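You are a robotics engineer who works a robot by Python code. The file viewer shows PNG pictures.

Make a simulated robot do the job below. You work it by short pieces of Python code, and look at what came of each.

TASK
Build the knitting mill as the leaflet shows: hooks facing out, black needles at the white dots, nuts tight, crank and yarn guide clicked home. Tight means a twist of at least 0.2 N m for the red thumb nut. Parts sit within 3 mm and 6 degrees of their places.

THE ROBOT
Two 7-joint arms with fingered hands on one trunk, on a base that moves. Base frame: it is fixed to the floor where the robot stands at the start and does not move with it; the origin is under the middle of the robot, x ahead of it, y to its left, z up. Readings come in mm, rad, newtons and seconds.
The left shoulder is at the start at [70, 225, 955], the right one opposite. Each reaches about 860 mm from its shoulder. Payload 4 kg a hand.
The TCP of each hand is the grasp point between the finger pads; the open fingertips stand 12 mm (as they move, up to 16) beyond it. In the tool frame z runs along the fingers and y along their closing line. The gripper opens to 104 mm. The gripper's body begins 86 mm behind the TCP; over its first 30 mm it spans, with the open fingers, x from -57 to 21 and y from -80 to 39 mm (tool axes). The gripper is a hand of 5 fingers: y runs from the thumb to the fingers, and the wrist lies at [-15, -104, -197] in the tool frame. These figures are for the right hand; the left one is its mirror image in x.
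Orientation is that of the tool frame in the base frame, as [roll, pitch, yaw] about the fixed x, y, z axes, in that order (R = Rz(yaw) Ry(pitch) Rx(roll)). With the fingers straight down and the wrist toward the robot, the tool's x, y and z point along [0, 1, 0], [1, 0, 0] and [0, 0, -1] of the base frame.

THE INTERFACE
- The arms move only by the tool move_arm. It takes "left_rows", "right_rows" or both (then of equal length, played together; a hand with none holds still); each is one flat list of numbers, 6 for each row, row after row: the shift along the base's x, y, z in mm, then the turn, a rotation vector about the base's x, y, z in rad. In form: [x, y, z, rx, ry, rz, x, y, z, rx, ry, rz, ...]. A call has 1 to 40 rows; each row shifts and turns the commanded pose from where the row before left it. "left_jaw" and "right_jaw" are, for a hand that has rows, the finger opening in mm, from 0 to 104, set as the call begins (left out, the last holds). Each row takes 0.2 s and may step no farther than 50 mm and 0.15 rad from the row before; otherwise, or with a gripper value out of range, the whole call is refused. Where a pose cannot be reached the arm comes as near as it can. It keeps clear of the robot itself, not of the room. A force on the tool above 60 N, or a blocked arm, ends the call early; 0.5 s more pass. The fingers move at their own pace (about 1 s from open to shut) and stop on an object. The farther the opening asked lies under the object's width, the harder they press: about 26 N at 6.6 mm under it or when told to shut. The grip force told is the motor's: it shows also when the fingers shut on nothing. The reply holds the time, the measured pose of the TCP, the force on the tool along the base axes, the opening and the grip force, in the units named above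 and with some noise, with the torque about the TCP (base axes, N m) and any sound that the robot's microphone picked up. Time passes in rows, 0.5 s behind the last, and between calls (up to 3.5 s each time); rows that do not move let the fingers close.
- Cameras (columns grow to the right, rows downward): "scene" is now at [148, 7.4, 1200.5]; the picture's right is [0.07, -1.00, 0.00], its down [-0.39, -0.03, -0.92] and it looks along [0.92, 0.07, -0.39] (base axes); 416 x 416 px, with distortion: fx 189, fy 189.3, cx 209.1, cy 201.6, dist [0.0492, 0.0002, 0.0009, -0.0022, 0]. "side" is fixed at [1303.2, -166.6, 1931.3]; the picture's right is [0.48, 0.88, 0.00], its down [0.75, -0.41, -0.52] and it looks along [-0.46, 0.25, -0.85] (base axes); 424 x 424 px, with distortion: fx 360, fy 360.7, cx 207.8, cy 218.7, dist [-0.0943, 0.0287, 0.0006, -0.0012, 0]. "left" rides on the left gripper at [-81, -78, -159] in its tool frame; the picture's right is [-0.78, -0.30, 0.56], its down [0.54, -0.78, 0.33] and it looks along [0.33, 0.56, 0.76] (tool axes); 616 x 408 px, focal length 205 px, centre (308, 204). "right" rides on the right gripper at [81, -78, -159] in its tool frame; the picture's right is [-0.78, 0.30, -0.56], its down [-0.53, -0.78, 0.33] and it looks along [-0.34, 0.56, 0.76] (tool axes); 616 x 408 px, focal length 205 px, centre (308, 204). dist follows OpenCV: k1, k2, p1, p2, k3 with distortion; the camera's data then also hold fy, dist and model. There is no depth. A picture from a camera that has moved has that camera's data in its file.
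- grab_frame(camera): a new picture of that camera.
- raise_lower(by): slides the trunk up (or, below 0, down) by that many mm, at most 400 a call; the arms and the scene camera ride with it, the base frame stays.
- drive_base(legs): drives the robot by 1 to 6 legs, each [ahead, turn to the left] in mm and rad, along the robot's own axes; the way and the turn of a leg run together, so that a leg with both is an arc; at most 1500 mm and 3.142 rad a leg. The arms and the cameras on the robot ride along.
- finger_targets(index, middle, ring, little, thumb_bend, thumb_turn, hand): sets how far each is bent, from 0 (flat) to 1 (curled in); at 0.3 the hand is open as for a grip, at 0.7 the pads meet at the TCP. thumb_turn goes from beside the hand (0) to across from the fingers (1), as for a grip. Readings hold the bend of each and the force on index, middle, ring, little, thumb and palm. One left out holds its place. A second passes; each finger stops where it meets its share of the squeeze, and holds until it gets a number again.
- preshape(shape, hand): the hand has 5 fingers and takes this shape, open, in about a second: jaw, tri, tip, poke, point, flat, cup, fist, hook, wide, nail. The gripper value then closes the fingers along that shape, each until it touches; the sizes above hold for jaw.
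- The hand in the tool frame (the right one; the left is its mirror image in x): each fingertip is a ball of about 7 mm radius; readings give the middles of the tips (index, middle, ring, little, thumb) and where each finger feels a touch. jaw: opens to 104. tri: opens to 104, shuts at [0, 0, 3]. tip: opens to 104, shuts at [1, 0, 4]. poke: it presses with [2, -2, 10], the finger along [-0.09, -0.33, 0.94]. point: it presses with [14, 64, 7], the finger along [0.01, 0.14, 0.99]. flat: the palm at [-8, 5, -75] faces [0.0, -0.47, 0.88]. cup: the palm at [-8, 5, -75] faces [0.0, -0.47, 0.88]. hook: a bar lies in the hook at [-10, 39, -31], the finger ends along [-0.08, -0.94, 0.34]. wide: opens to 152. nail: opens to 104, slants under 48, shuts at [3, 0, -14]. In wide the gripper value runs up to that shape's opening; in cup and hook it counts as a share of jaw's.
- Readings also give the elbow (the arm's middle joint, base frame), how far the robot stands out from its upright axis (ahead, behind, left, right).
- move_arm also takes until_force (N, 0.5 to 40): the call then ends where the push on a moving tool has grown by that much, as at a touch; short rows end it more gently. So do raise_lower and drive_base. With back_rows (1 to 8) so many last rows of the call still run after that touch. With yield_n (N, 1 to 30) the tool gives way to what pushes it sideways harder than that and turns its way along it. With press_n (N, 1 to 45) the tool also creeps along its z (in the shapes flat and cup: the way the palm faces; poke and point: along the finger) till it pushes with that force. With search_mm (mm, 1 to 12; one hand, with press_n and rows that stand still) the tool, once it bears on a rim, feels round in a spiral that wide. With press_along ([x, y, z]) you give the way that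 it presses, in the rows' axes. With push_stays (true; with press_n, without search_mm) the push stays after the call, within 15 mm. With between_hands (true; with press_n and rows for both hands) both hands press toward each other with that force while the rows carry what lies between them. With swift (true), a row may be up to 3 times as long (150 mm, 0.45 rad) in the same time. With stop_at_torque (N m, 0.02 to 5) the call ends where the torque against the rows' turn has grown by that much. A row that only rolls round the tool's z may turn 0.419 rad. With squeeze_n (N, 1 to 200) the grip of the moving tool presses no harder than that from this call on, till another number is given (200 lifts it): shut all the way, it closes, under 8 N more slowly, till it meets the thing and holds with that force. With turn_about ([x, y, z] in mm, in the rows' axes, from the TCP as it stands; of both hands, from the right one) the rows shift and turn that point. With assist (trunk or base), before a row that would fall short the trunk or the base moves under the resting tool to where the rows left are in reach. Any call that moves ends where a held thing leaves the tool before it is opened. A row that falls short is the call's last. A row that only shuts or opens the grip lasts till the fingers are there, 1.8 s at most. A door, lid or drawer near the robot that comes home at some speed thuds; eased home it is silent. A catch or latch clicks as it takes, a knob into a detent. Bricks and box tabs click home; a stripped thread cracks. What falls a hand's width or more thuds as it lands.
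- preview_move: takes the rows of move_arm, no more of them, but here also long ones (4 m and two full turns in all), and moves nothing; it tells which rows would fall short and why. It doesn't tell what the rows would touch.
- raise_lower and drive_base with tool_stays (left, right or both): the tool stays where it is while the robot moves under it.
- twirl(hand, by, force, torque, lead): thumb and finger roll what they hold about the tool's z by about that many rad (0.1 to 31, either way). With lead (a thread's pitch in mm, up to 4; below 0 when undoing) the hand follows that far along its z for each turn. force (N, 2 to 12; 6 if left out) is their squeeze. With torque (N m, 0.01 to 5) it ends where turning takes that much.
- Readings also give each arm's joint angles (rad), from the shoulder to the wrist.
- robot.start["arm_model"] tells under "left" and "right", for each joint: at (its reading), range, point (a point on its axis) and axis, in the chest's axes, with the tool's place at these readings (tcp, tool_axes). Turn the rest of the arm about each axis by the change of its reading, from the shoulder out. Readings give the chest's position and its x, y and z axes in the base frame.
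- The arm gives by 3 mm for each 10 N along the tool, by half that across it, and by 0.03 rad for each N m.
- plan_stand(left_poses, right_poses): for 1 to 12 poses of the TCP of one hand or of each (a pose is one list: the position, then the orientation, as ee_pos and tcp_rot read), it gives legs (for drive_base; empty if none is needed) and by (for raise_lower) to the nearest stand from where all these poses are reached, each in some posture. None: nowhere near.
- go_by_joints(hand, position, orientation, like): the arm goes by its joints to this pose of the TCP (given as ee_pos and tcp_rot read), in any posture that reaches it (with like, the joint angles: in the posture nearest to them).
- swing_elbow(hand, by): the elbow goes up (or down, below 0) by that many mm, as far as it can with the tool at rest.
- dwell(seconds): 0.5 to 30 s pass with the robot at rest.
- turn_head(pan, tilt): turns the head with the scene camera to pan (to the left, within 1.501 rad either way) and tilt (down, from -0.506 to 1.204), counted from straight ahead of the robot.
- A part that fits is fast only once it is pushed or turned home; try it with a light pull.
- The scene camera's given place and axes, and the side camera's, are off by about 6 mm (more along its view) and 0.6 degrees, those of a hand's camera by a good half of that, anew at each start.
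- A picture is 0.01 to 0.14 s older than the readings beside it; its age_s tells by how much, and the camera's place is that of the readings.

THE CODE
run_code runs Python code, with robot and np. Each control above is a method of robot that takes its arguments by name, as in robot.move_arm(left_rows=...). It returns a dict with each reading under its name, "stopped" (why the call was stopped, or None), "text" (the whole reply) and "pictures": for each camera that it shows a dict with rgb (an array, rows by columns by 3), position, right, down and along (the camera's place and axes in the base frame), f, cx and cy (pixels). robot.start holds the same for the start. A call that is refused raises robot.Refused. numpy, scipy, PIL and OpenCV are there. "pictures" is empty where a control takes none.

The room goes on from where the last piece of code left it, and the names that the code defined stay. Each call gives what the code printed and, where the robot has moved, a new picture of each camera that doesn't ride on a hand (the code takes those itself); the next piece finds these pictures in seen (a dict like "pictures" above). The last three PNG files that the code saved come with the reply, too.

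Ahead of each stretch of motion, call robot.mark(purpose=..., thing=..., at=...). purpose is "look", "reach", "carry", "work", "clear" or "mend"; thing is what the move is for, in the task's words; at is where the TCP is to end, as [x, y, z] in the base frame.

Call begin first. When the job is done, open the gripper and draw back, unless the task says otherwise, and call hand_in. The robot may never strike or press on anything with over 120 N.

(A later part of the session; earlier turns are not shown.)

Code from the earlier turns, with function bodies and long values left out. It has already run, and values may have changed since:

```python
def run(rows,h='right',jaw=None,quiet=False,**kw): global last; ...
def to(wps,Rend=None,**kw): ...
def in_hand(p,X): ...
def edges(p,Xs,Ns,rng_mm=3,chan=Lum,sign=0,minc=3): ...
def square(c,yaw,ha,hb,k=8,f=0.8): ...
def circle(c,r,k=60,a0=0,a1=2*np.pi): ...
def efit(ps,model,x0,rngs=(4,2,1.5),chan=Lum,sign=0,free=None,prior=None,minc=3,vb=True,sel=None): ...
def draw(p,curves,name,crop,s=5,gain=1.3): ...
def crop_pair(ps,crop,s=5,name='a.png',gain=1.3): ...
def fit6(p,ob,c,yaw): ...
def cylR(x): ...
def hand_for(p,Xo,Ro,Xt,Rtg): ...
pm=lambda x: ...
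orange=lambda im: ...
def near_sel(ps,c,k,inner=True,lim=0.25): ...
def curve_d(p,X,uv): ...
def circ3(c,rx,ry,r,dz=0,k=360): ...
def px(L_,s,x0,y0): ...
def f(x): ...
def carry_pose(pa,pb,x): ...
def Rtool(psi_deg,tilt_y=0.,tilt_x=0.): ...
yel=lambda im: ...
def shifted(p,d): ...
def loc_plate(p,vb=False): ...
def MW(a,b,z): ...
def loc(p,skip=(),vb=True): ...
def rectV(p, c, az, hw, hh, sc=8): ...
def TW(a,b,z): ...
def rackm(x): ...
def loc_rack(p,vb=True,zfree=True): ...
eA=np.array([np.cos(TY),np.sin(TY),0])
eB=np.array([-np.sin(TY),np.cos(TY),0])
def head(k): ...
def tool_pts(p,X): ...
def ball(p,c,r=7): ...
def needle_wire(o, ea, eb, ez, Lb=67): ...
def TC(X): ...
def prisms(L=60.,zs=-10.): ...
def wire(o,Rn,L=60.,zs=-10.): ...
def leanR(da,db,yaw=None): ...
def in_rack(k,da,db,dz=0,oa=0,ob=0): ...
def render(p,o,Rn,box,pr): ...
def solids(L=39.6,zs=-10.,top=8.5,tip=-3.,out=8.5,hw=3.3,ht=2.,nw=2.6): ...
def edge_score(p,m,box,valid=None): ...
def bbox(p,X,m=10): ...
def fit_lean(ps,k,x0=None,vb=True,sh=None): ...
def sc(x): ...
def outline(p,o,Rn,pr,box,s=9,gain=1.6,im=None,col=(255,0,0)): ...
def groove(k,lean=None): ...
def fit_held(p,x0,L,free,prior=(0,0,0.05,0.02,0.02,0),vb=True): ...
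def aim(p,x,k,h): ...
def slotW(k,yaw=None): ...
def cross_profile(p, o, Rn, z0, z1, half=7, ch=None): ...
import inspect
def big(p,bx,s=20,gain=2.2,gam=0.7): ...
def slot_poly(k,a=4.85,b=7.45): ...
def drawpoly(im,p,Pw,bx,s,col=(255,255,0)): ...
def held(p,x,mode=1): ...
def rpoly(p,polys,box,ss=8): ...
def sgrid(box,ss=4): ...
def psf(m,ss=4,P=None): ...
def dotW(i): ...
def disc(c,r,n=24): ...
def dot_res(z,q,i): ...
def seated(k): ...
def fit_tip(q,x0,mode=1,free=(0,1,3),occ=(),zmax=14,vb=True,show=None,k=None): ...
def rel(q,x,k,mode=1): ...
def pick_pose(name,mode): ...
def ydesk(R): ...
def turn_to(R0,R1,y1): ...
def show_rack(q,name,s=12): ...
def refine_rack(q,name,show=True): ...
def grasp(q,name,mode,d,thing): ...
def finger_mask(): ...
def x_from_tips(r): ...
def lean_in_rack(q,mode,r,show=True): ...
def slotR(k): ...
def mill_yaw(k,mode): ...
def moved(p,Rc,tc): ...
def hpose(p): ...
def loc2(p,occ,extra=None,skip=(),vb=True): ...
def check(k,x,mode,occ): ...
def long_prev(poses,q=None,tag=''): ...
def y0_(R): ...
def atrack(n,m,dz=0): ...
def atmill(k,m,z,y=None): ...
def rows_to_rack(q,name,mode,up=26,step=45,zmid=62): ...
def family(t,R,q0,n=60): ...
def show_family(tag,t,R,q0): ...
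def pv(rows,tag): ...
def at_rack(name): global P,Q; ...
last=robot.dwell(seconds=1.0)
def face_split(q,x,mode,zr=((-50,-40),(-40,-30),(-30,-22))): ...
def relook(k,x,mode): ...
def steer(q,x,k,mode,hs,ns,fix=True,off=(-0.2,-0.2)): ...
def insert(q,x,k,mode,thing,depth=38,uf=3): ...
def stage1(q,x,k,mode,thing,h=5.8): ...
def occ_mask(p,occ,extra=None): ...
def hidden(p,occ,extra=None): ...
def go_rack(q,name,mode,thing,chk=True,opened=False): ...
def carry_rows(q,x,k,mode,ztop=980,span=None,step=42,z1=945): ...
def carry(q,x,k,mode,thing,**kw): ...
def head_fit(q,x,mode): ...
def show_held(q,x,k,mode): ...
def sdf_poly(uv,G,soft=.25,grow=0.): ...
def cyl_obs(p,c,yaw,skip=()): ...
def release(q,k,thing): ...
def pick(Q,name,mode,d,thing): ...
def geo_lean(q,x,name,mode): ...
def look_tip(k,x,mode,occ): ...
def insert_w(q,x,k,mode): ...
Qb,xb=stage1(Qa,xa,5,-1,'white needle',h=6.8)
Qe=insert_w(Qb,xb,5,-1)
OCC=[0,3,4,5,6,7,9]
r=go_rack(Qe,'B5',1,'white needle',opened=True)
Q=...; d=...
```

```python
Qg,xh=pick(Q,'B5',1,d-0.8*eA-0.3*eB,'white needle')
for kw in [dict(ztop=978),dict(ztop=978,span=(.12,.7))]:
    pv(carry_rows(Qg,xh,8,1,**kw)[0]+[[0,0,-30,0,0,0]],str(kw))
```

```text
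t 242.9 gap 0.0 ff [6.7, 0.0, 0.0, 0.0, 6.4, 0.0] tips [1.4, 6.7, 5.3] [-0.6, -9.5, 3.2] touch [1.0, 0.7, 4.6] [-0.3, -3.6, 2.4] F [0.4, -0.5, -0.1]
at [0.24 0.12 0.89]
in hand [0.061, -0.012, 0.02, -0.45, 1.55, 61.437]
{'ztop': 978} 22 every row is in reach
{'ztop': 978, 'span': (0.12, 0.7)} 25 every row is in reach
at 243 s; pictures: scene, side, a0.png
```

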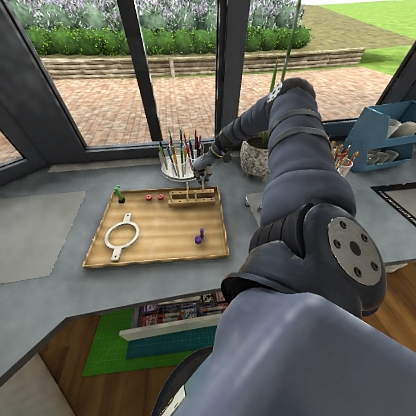

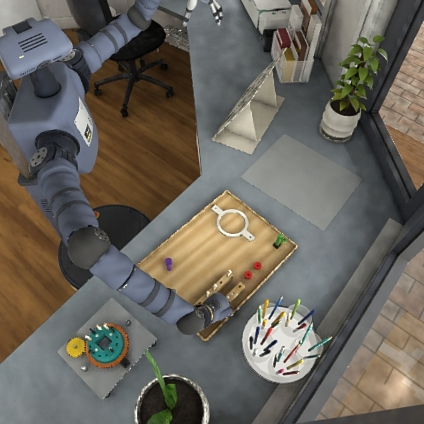

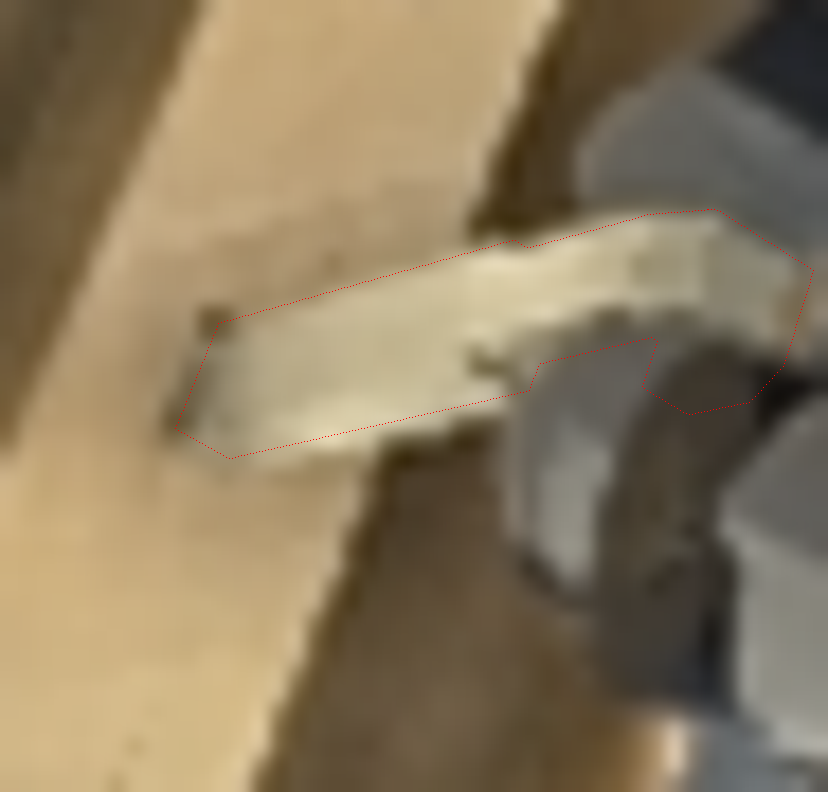

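```python
HOV=np.array([-1.0,0.5,15.0])
r,xp=carry(Qg,xh,8,1,'white needle',ztop=980)
if r is not None: Qa,xa=look_tip(8,xp,1,OCC)
```

```text
22 rows: every row is in reach
t=247.9 stopped=None
 right: pos [ 942.9 -362.4  934.2] rot [3.119, 0.05, 1.415] F [-0.5 -0.2 -0.3] T [0.03 0.01 0.  ] gap 0.0 grip 7.5 ff [6.0, 0.0, 0.1, 0.1, 6.0, 0.1] q [ 1.04  2.52 -1.62  2.19  0.93 -0.81  1.42] elbow [ 628.3 -525.6 1284.3]
  > right joints allow a turn about the tool's z of: [1.92, -0.524]
cyl [ 944.7 -319.8  855.3] UV [ 765.13 -639.78  855.3 ] yaw 0.85 n 7 med res 0.08 max 0.18
head shift -1.5 [0.016, 0.075, 0.02, 0.918, 2.303, 61.437]
tip fit [0.016, 0.075, 0.035, 0.918, 2.303, 61.437] rms 5.62 n 134
tips [1.2, 5.9, 3.7] [0.2, -9.3, 3.9] [6.0, 0.0, 0.1, 0.1, 6.0, 0.1]
tip-slot [-1.41 -1.52 13.13] along ray to top [3.92 2.98 0.  ] lean [-0.03  0.05] twist 0.7
at 248 s; pictures: scene, side, tip.png, a0.png
```

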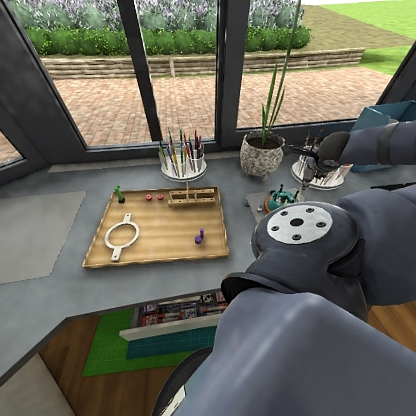

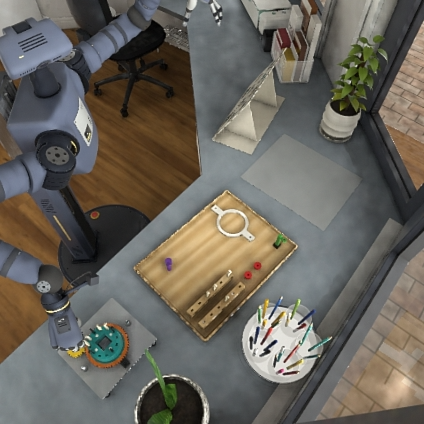

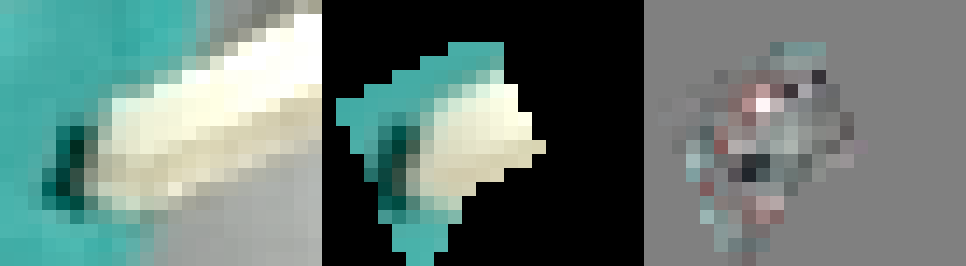

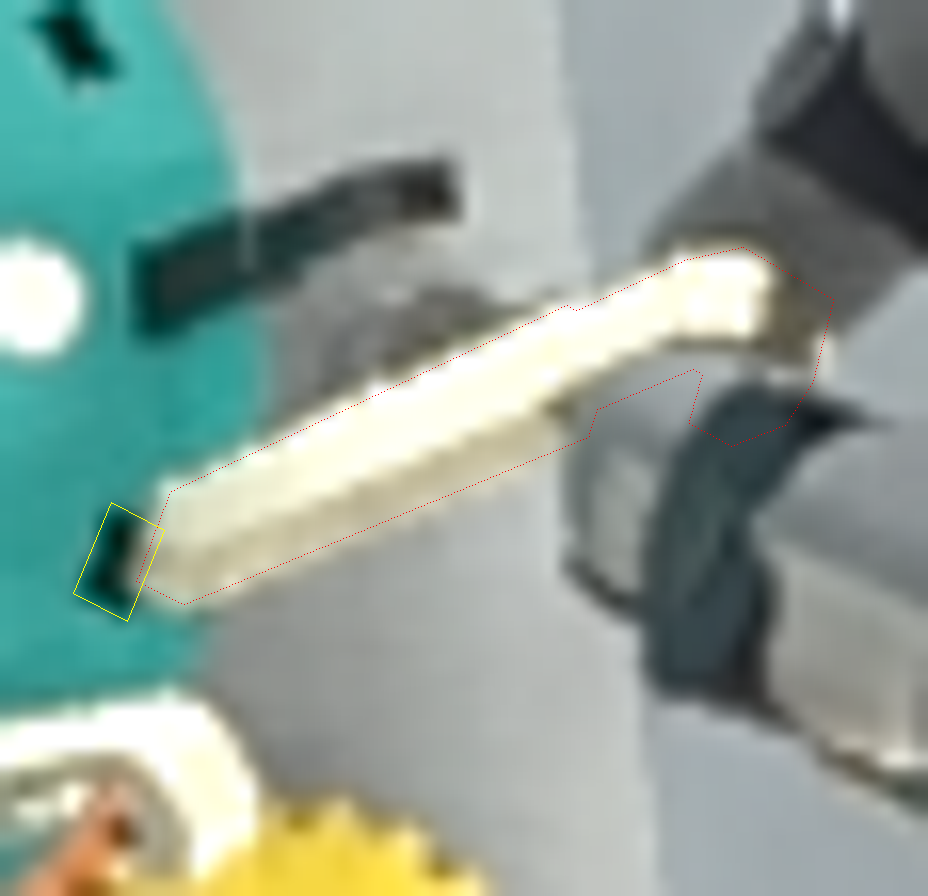

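```python
Qb,xb=stage1(Qa,xa,8,1,'white needle',h=6.8)
```

```text
as before: tip-slot [-0.03  0.66  7.11] along ray to top [2.69 3.46 0.  ] lean [-0.01  0.  ] twist 0.5
tip fit [0.015, 0.078, 0.035, 0.918, 2.303, 61.437] rms 4.85 n 141
change mm [ 0.09 -0.2 ]
tip-slot [0.06 0.45 7.11] along ray to top [2.78 3.24 0.  ] lean [-0.01  0.01] twist 0.5
hand error [ 0.76 -0.18  0.32]
at 249 s; pictures: scene, side, tip.png, a0.png
```

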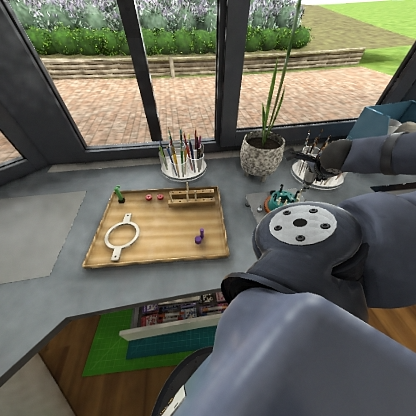

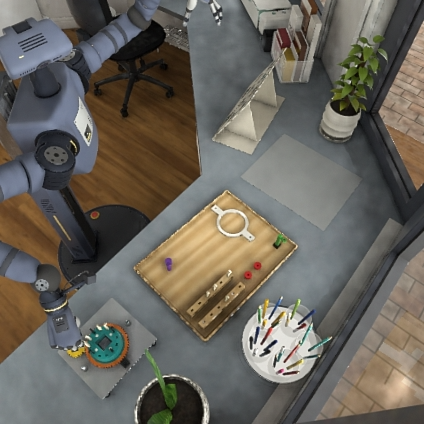

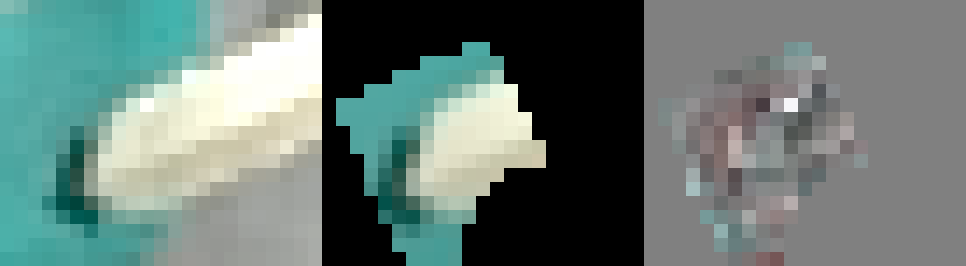

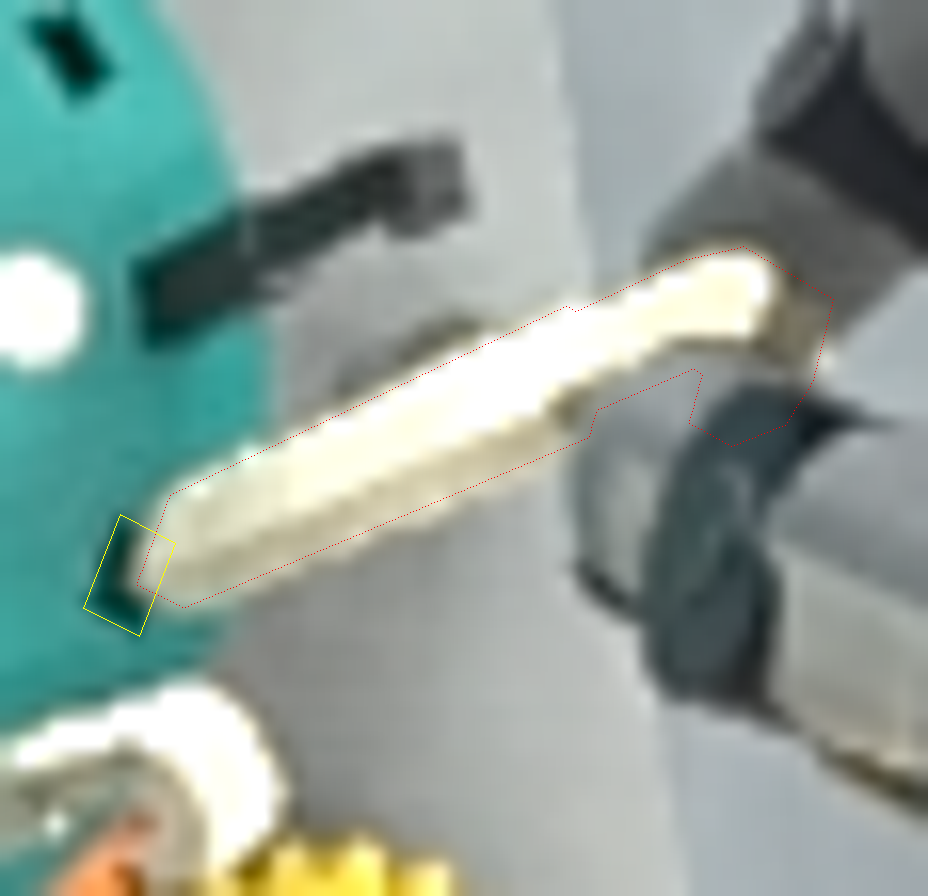

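```python
Qe=insert_w(Qb,xb,8,1)
```

```text
t=250.3 stopped=stopped in row 5 (right hand): the force on the tool changed by as much as was asked; the commanded pose now lies on the row's line, as far along as the tool got
 right: pos [ 940.  -364.   923.9] rot [3.072, 0.024, 1.412] F [0.4 0.5 1.3] T [-0.03 -0.03  0.  ] gap 0.0 grip 6.5 ff [6.5, 0.0, 0.0, 0.1, 6.6, 0.1] q [ 1.11  2.54 -1.69  2.21  0.8  -0.8   1.49] elbow [ 619.2 -535.  1269.3]
  > right joints allow a turn about the tool's z of: [1.92, -6.283]
  > stopped in row 5 (right hand): the force on the tool changed by as much as was asked; the commanded pose now lies on the row's line, as far along as the tool got
t 250.3 F [0.4, 0.5, 1.3]
cyl [ 944.7 -319.8  855.3] UV [ 765.13 -639.78  855.3 ] yaw 0.85 n 6 med res 0.04 max 0.15
tip-slot [-0.24 -1.23  3.68] along ray to top [1.17 0.22 0.  ] lean [-0.01  0.  ] twist 0.7
tips [1.4, 5.1, 5.5] [1.1, -8.5, 3.3] [6.5, 0.0, 0.0, 0.1, 6.6, 0.1]
at 250 s; pictures: scene, side, a0.png
```

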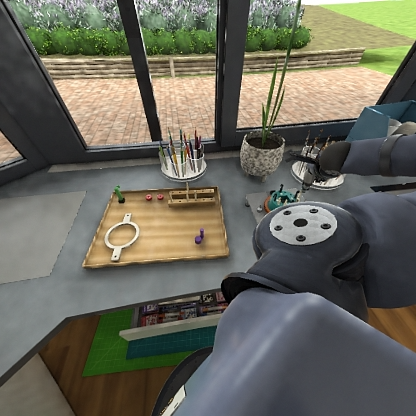

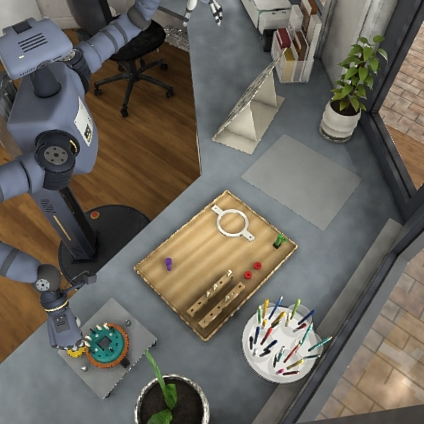

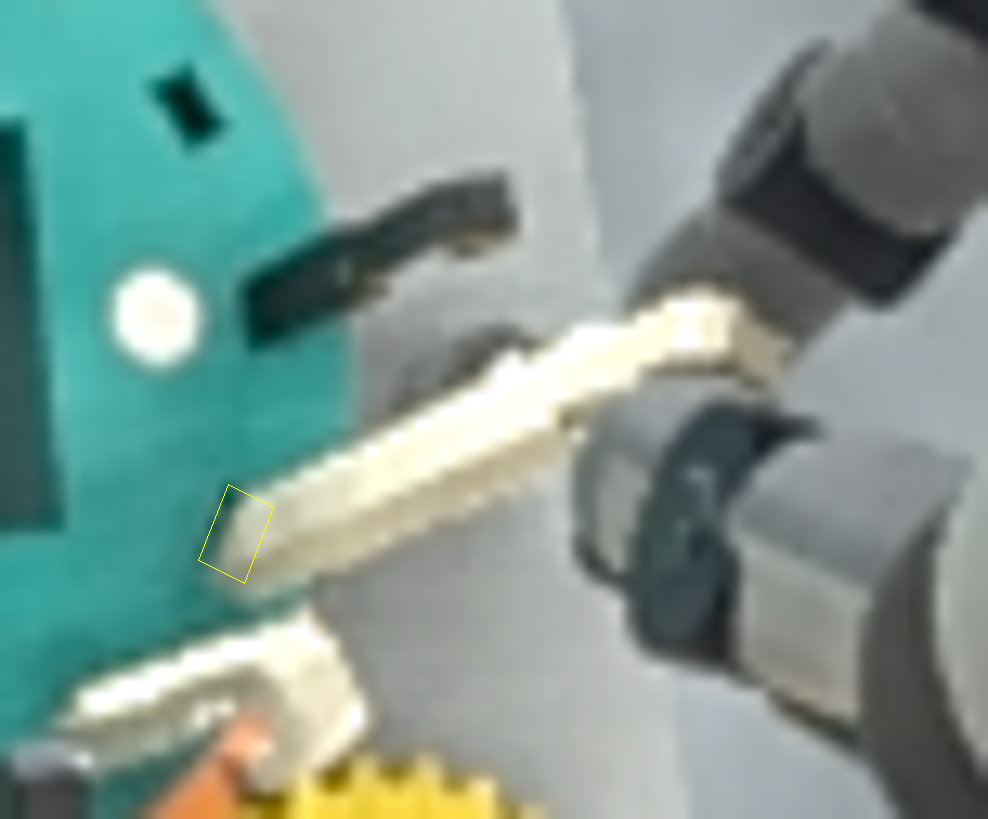

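```python
x_=fit_tip(Qe,xb,1,free=(0,1),occ=OCC);rel(Qe,x_,8)
def mend_up(q,x,k,mode,h):
    rows,tg=steer(q,x,k,mode,[h],[1],fix=False);dv=np.array(rows[0][:3])
    rows=[[0,0,dv[2]*.8,0,0,0],[dv[0]*.5,dv[1]*.5,dv[2]*.2,0,0,0],[dv[0]*.5,dv[1]*.5,0,0,0,0]]
    robot.mark(purpose='mend',thing='white needle',at=tg.round().tolist());run(rows,quiet=True)
    return relook(k,x,mode)
Qb,xb2=mend_up(Qe,xb,8,1,5.5)
```

```text
tip fit [0.004, 0.091, 0.035, 0.918, 2.303, 61.437] rms 4.78 n 148
tip-slot [ 0.47 -2.18  3.66] along ray to top [ 1.88 -0.75  0.  ] lean [-0.02  0.02] twist 0.6
as before: tip-slot [-0.61 -0.57  5.18] along ray to top [1.37 1.47 0.  ] lean [-0.01  0.01] twist 0.6
tip fit [0.008, 0.111, 0.035, 0.918, 2.303, 61.437] rms 5.72 n 133
change mm [ 0.49 -2.1 ]
tip-slot [-0.15 -2.78  5.22] along ray to top [ 1.86 -0.78  0.  ] lean [-0.01  0.04] twist 0.6
at 251 s; pictures: scene, side, tip.png, a0.png
```

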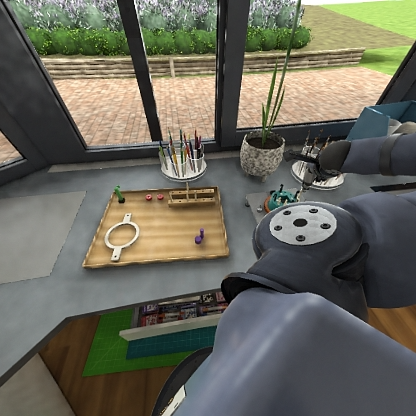

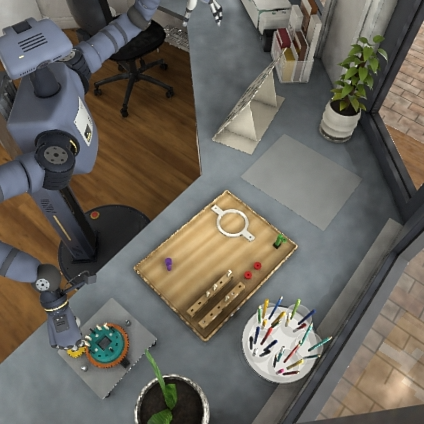

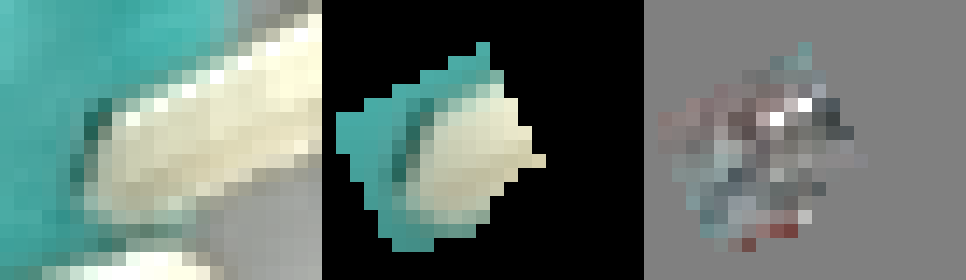

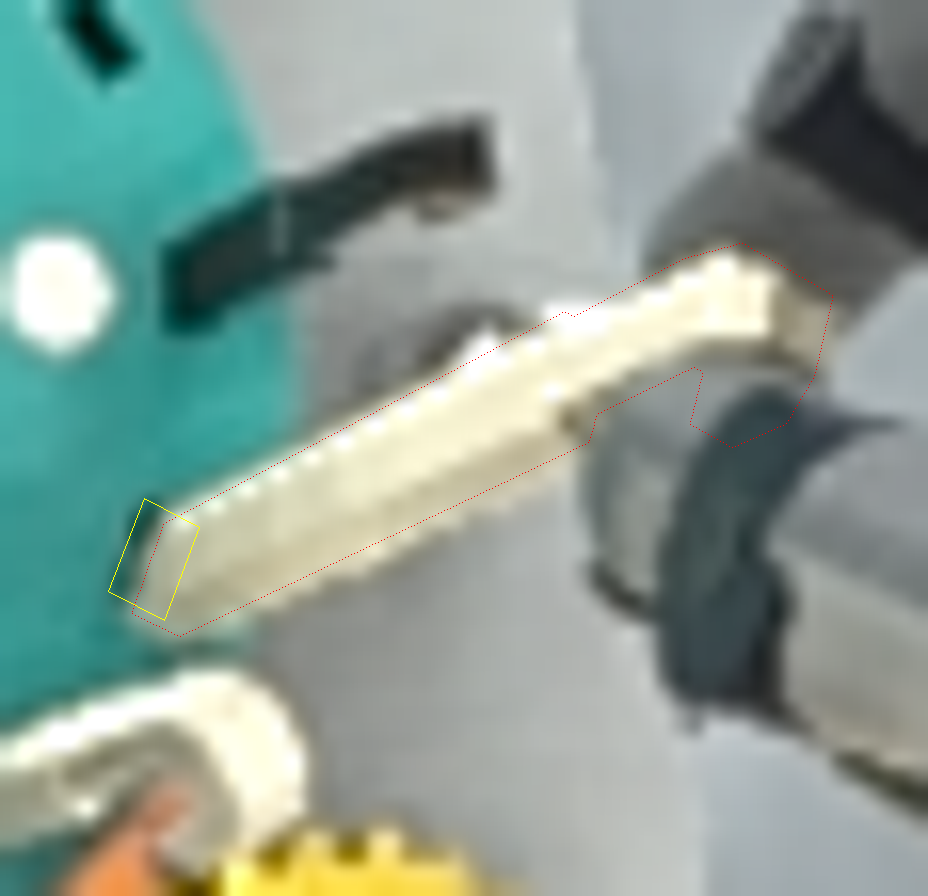

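```python
xm=xb2.copy();xm[:2]=xb2[:2]*0.75+xb[:2]*0.25
Qb,xb3=mend_up(Qb,xm,8,1,7.2);print(last['right_fingertips'][0],last['right_fingertips'][4],last['right_touch'])
```

```text
as before: tip-slot [ 0.36 -0.11  6.67] along ray to top [2.94 2.45 0.  ] lean [-0.01  0.03] twist 0.5
tip fit [0.007, 0.113, 0.035, 0.918, 2.303, 61.437] rms 5.73 n 138
change mm [ 0.18 -0.65]
tip-slot [ 0.53 -0.8   6.69] along ray to top [3.12 1.75 0.  ] lean [-0.01  0.04] twist 0.5
[2.0, 6.4, 4.1] [0.0, -8.7, 2.5] [[1.2, 2.1, 3.8], None, None, None, [-0.4, -3.0, 2.5]]
at 252 s; pictures: scene, side, tip.png, a0.png
```

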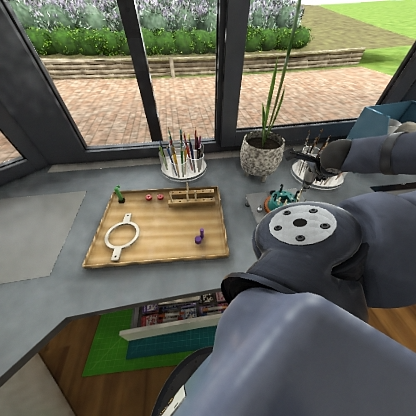

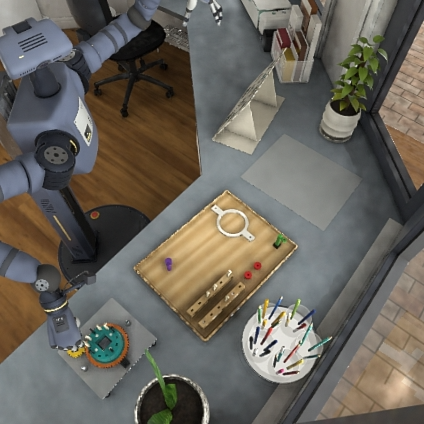

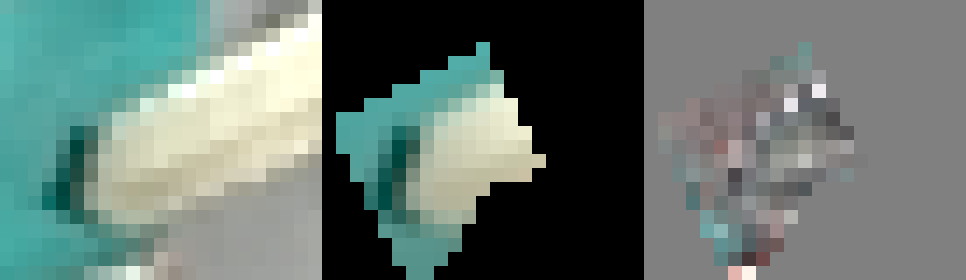

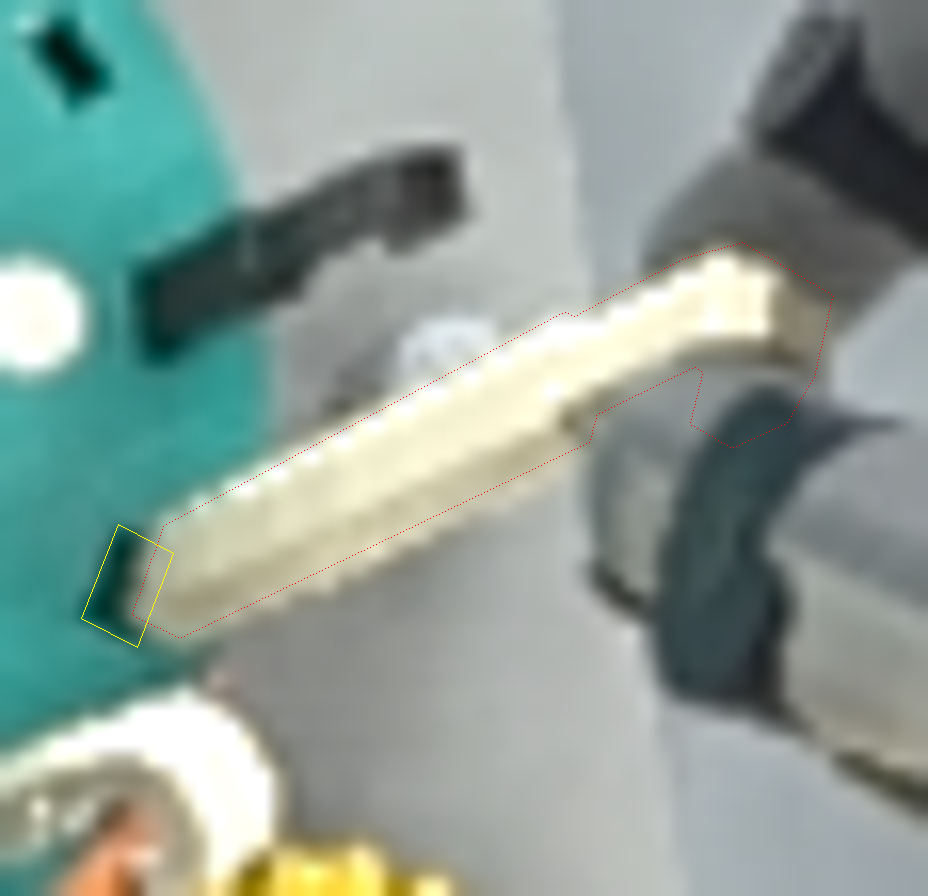

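```python
Qe=insert_w(Qb,xb3,8,1)
```

```text
t 254.3 F [-1.1, -0.9, 1.4]
cyl [ 944.73 -319.92  855.25] UV [ 765.1  -639.9   855.25] yaw 1.01 n 7 med res 0.1 max 0.24
tip-slot [ -0.87  -0.64 -18.54] along ray to top [-8.05 -7.69  0.  ] lean [-0.02  0.04] twist 0.5
tips [2.4, 4.8, 3.2] [0.0, -8.7, 2.5] [6.5, 0.0, 0.1, 0.0, 7.4, 0.1]
at 254 s; pictures: scene, side, a0.png
```

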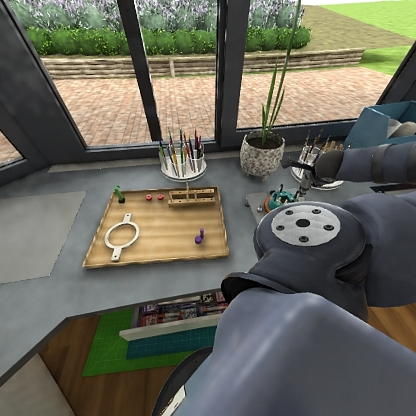

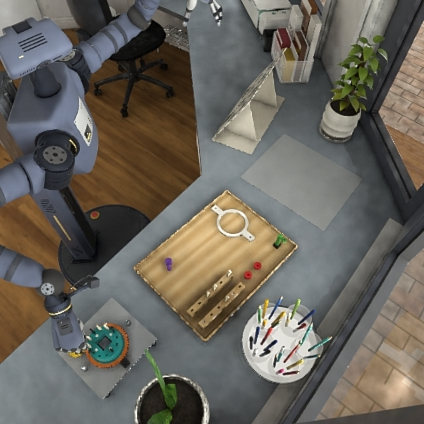

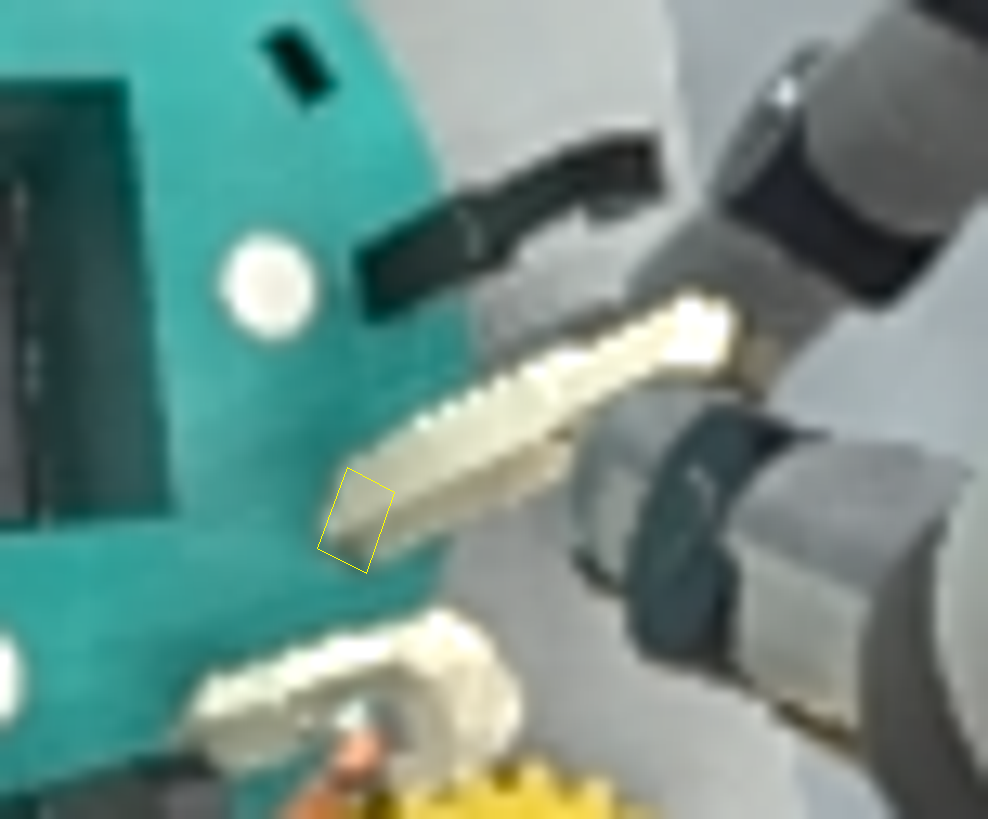

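```python
release(Qe,8,'white needle');OCC=[0,3,4,5,6,7,8,9]
for nm in ('F4','B3'):
    rows,hov=rows_to_rack(Qe,nm,1);pv(rows+[[0,0,-9,0,0,0]]*2,nm)
```

```text
F [0.1, -0.2, -0.2] [0.0, 0.0, 0.0, 0.0, 0.1, 0.1]
F4 20 every row is in reach
B3 20 every row is in reach
at 256 s; pictures: scene, side, a0.png
```

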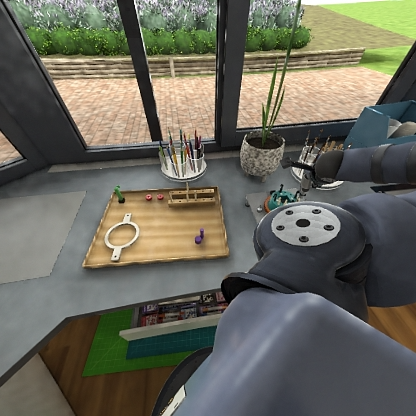

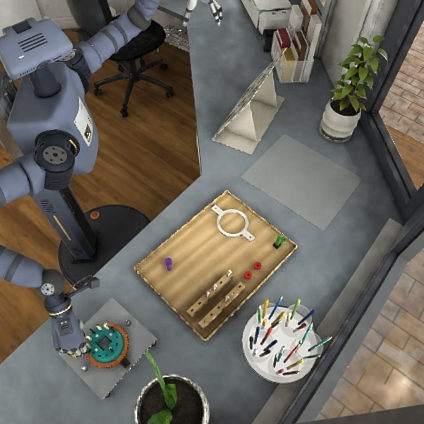

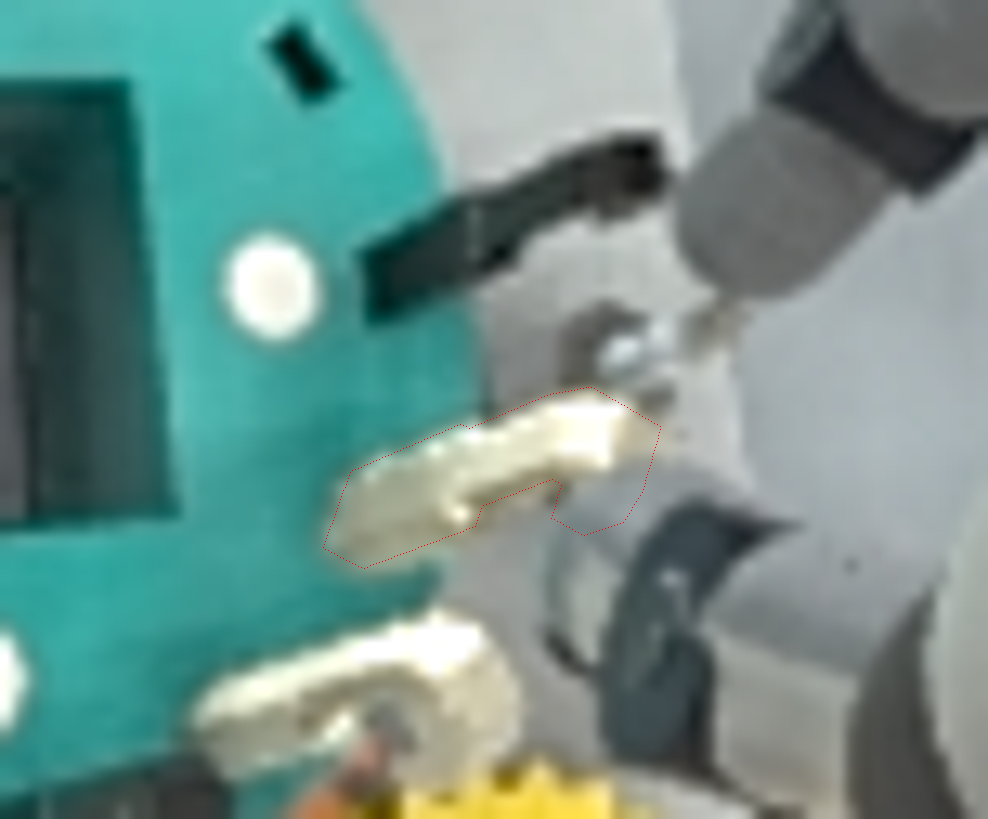

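```python
r=go_rack(Qe,'F4',1,'white needle',opened=True)
if r is not None: Q,d=at_rack('F4')
```

```text
20 rows: every row is in reach
t=260.0 stopped=None
 right: pos [946.8  25.7 842.9] rot [3.14, -0.004, -2.839] F [0.2 0.8 0.3] T [0.   0.03 0.03] gap 13.3 grip 0.0 ff [0.0, 0.1, 0.0, 0.0, 0.0, 0.0] q [-0.88  2.29 -0.31  1.42  0.66  0.72  1.03] elbow [ 826.3 -178.5 1277.1]
  > right joints allow a turn about the tool's z of: [3.142, -0.698]
  n [156] med 0.07 inl 146
  rack shift [-0.18 -0.24  1.44] yaw 0.12
needle fit [0.61 0.45 0.01 0.02] head off a,b 0.61 0.47 score 0.63
hover [945.1  26.1 845.3]
at 260 s; pictures: scene, side, a0.png
```

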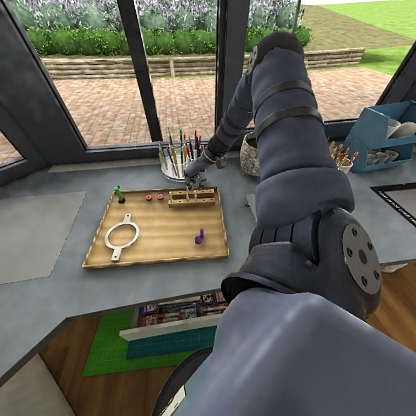

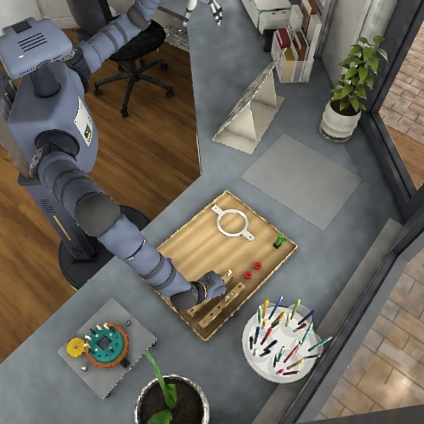

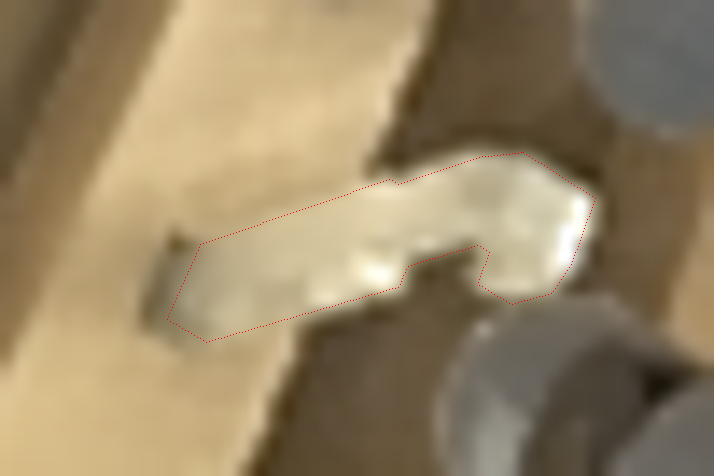

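```python
GP=np.array([0.6,-1.0,2.8])
Qg,xh=pick(Q,'F4',1,d-0.8*eA-0.3*eB,'white needle')
for kw in [dict(ztop=980),dict(ztop=980,span=(.12,.7))]:
    pv(carry_rows(Qg,xh,10,1,**kw)[0]+[[0,0,-30,0,0,0]],str(kw))
```

```text
t 263.1 gap 0.8 ff [6.6, 0.1, 0.1, 0.0, 6.6, 0.1] tips [1.8, 6.0, 4.8] [0.3, -8.9, 3.0] touch [1.1, 0.8, 3.6] [0.6, -3.0, 3.2] F [-0.5, -0.8, -0.1]
at [-0.11  1.1   0.4 ]
in hand [0.058, 0.021, 0.02, 0.2, 1.5, 60.437]
{'ztop': 980} 17 every row is in reach
{'ztop': 980, 'span': (0.12, 0.7)} 18 every row is in reach
at 263 s; pictures: scene, side, a0.png
```

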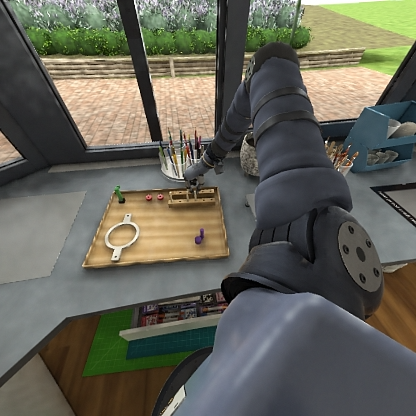

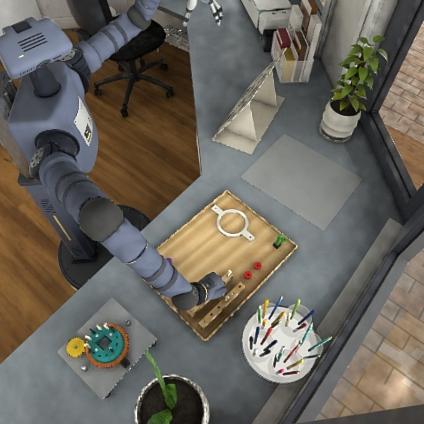

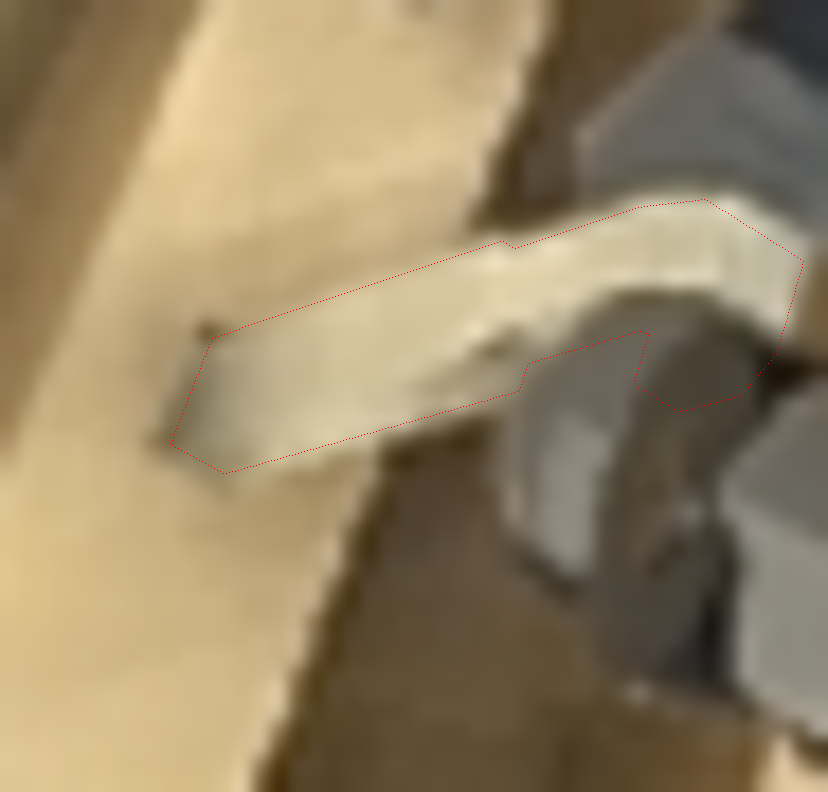

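```python
src=inspect.getsource(carry_rows).replace("xp[1]=0.5*x[1]+0.03*mode","xp[1]=0.2*x[1]+0.06*mode").replace("xp[0]=x[0]-0.015","xp[0]=x[0]-0.025");exec(src)
r,xp=carry(Qg,xh,10,1,'white needle',ztop=980)
if r is not None: Qa,xa=look_tip(10,xp,1,OCC)
```

```text
17 rows: every row is in reach
t=266.8 stopped=None
 right: pos [ 982.  -345.4  935.1] rot [3.083, 0.032, 2.464] F [-0.3  0.   0.4] T [-0.04 -0.01 -0.04] gap 0.6 grip 7.1 ff [6.7, 0.0, 0.1, 0.0, 6.8, 0.0] q [ 0.34  2.36 -1.69  1.75  0.84  0.6   1.02] elbow [ 723.  -404.3 1363.8]
  > right joints allow a turn about the tool's z of: [3.142, -6.283]
cyl [ 944.7 -319.8  855.3] UV [ 765.13 -639.78  855.3 ] yaw 0.85 n 6 med res 0.03 max 0.09
head shift -0.5 [0.049, 0.024, 0.02, 0.886, 1.47, 60.437]
tip fit [0.049, 0.025, 0.008, 0.886, 1.47, 60.437] rms 3.47 n 136
tips [1.8, 6.0, 4.8] [1.0, -9.7, 3.3] [6.7, 0.0, 0.1, 0.0, 6.8, 0.0]
tip-slot [-2.43  2.79 13.64] along ray to top [2.78 8.19 0.  ] lean [ 0.02 -0.04] twist -0.7
at 267 s; pictures: scene, side, tip.png, a0.png
```

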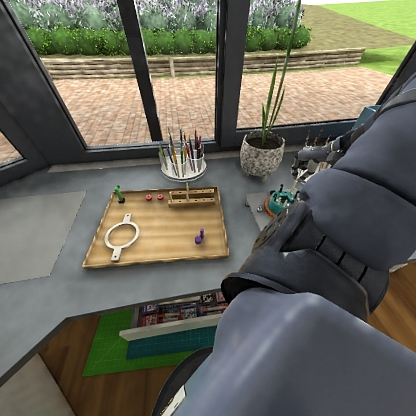

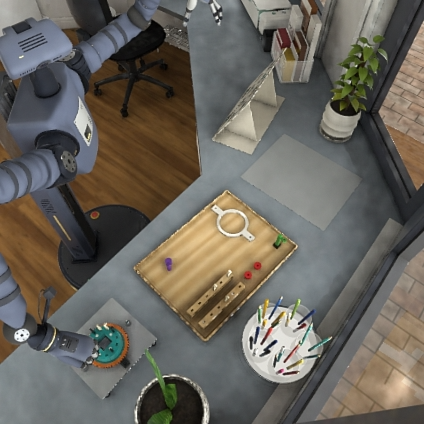

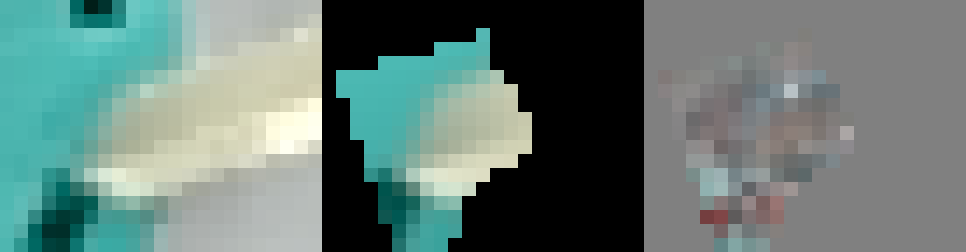

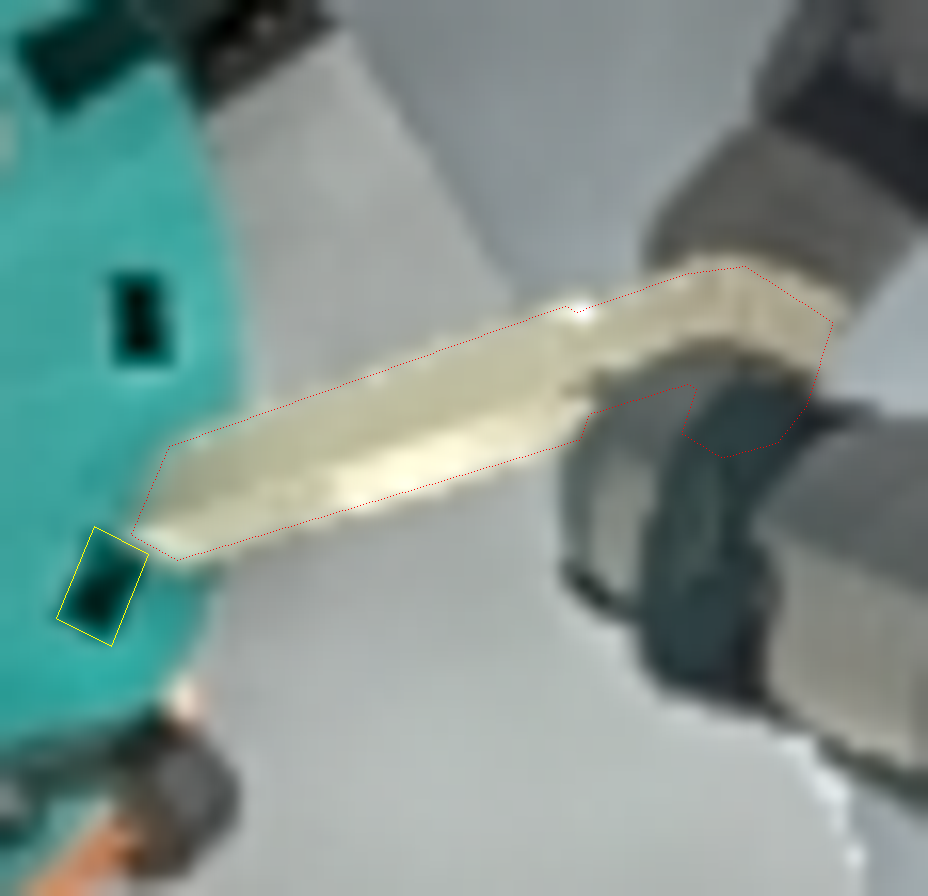

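```python
Qb,xb=stage1(Qa,xa,10,1,'white needle',h=5.8)
```

```text
as before: tip-slot [-1.06  0.52  5.51] along ray to top [1.11 2.55 0.  ] lean [ 0.   -0.01] twist -0.7
tip fit [0.044, 0.021, 0.008, 0.886, 1.47, 60.437] rms 3.43 n 147
change mm [0.29 0.23]
tip-slot [-0.76  0.75  5.5 ] along ray to top [1.42 2.78 0.  ] lean [-0.   -0.01] twist -0.7
hand error [-0.35  0.77 -0.29]
at 268 s; pictures: scene, side, tip.png, a0.png
```

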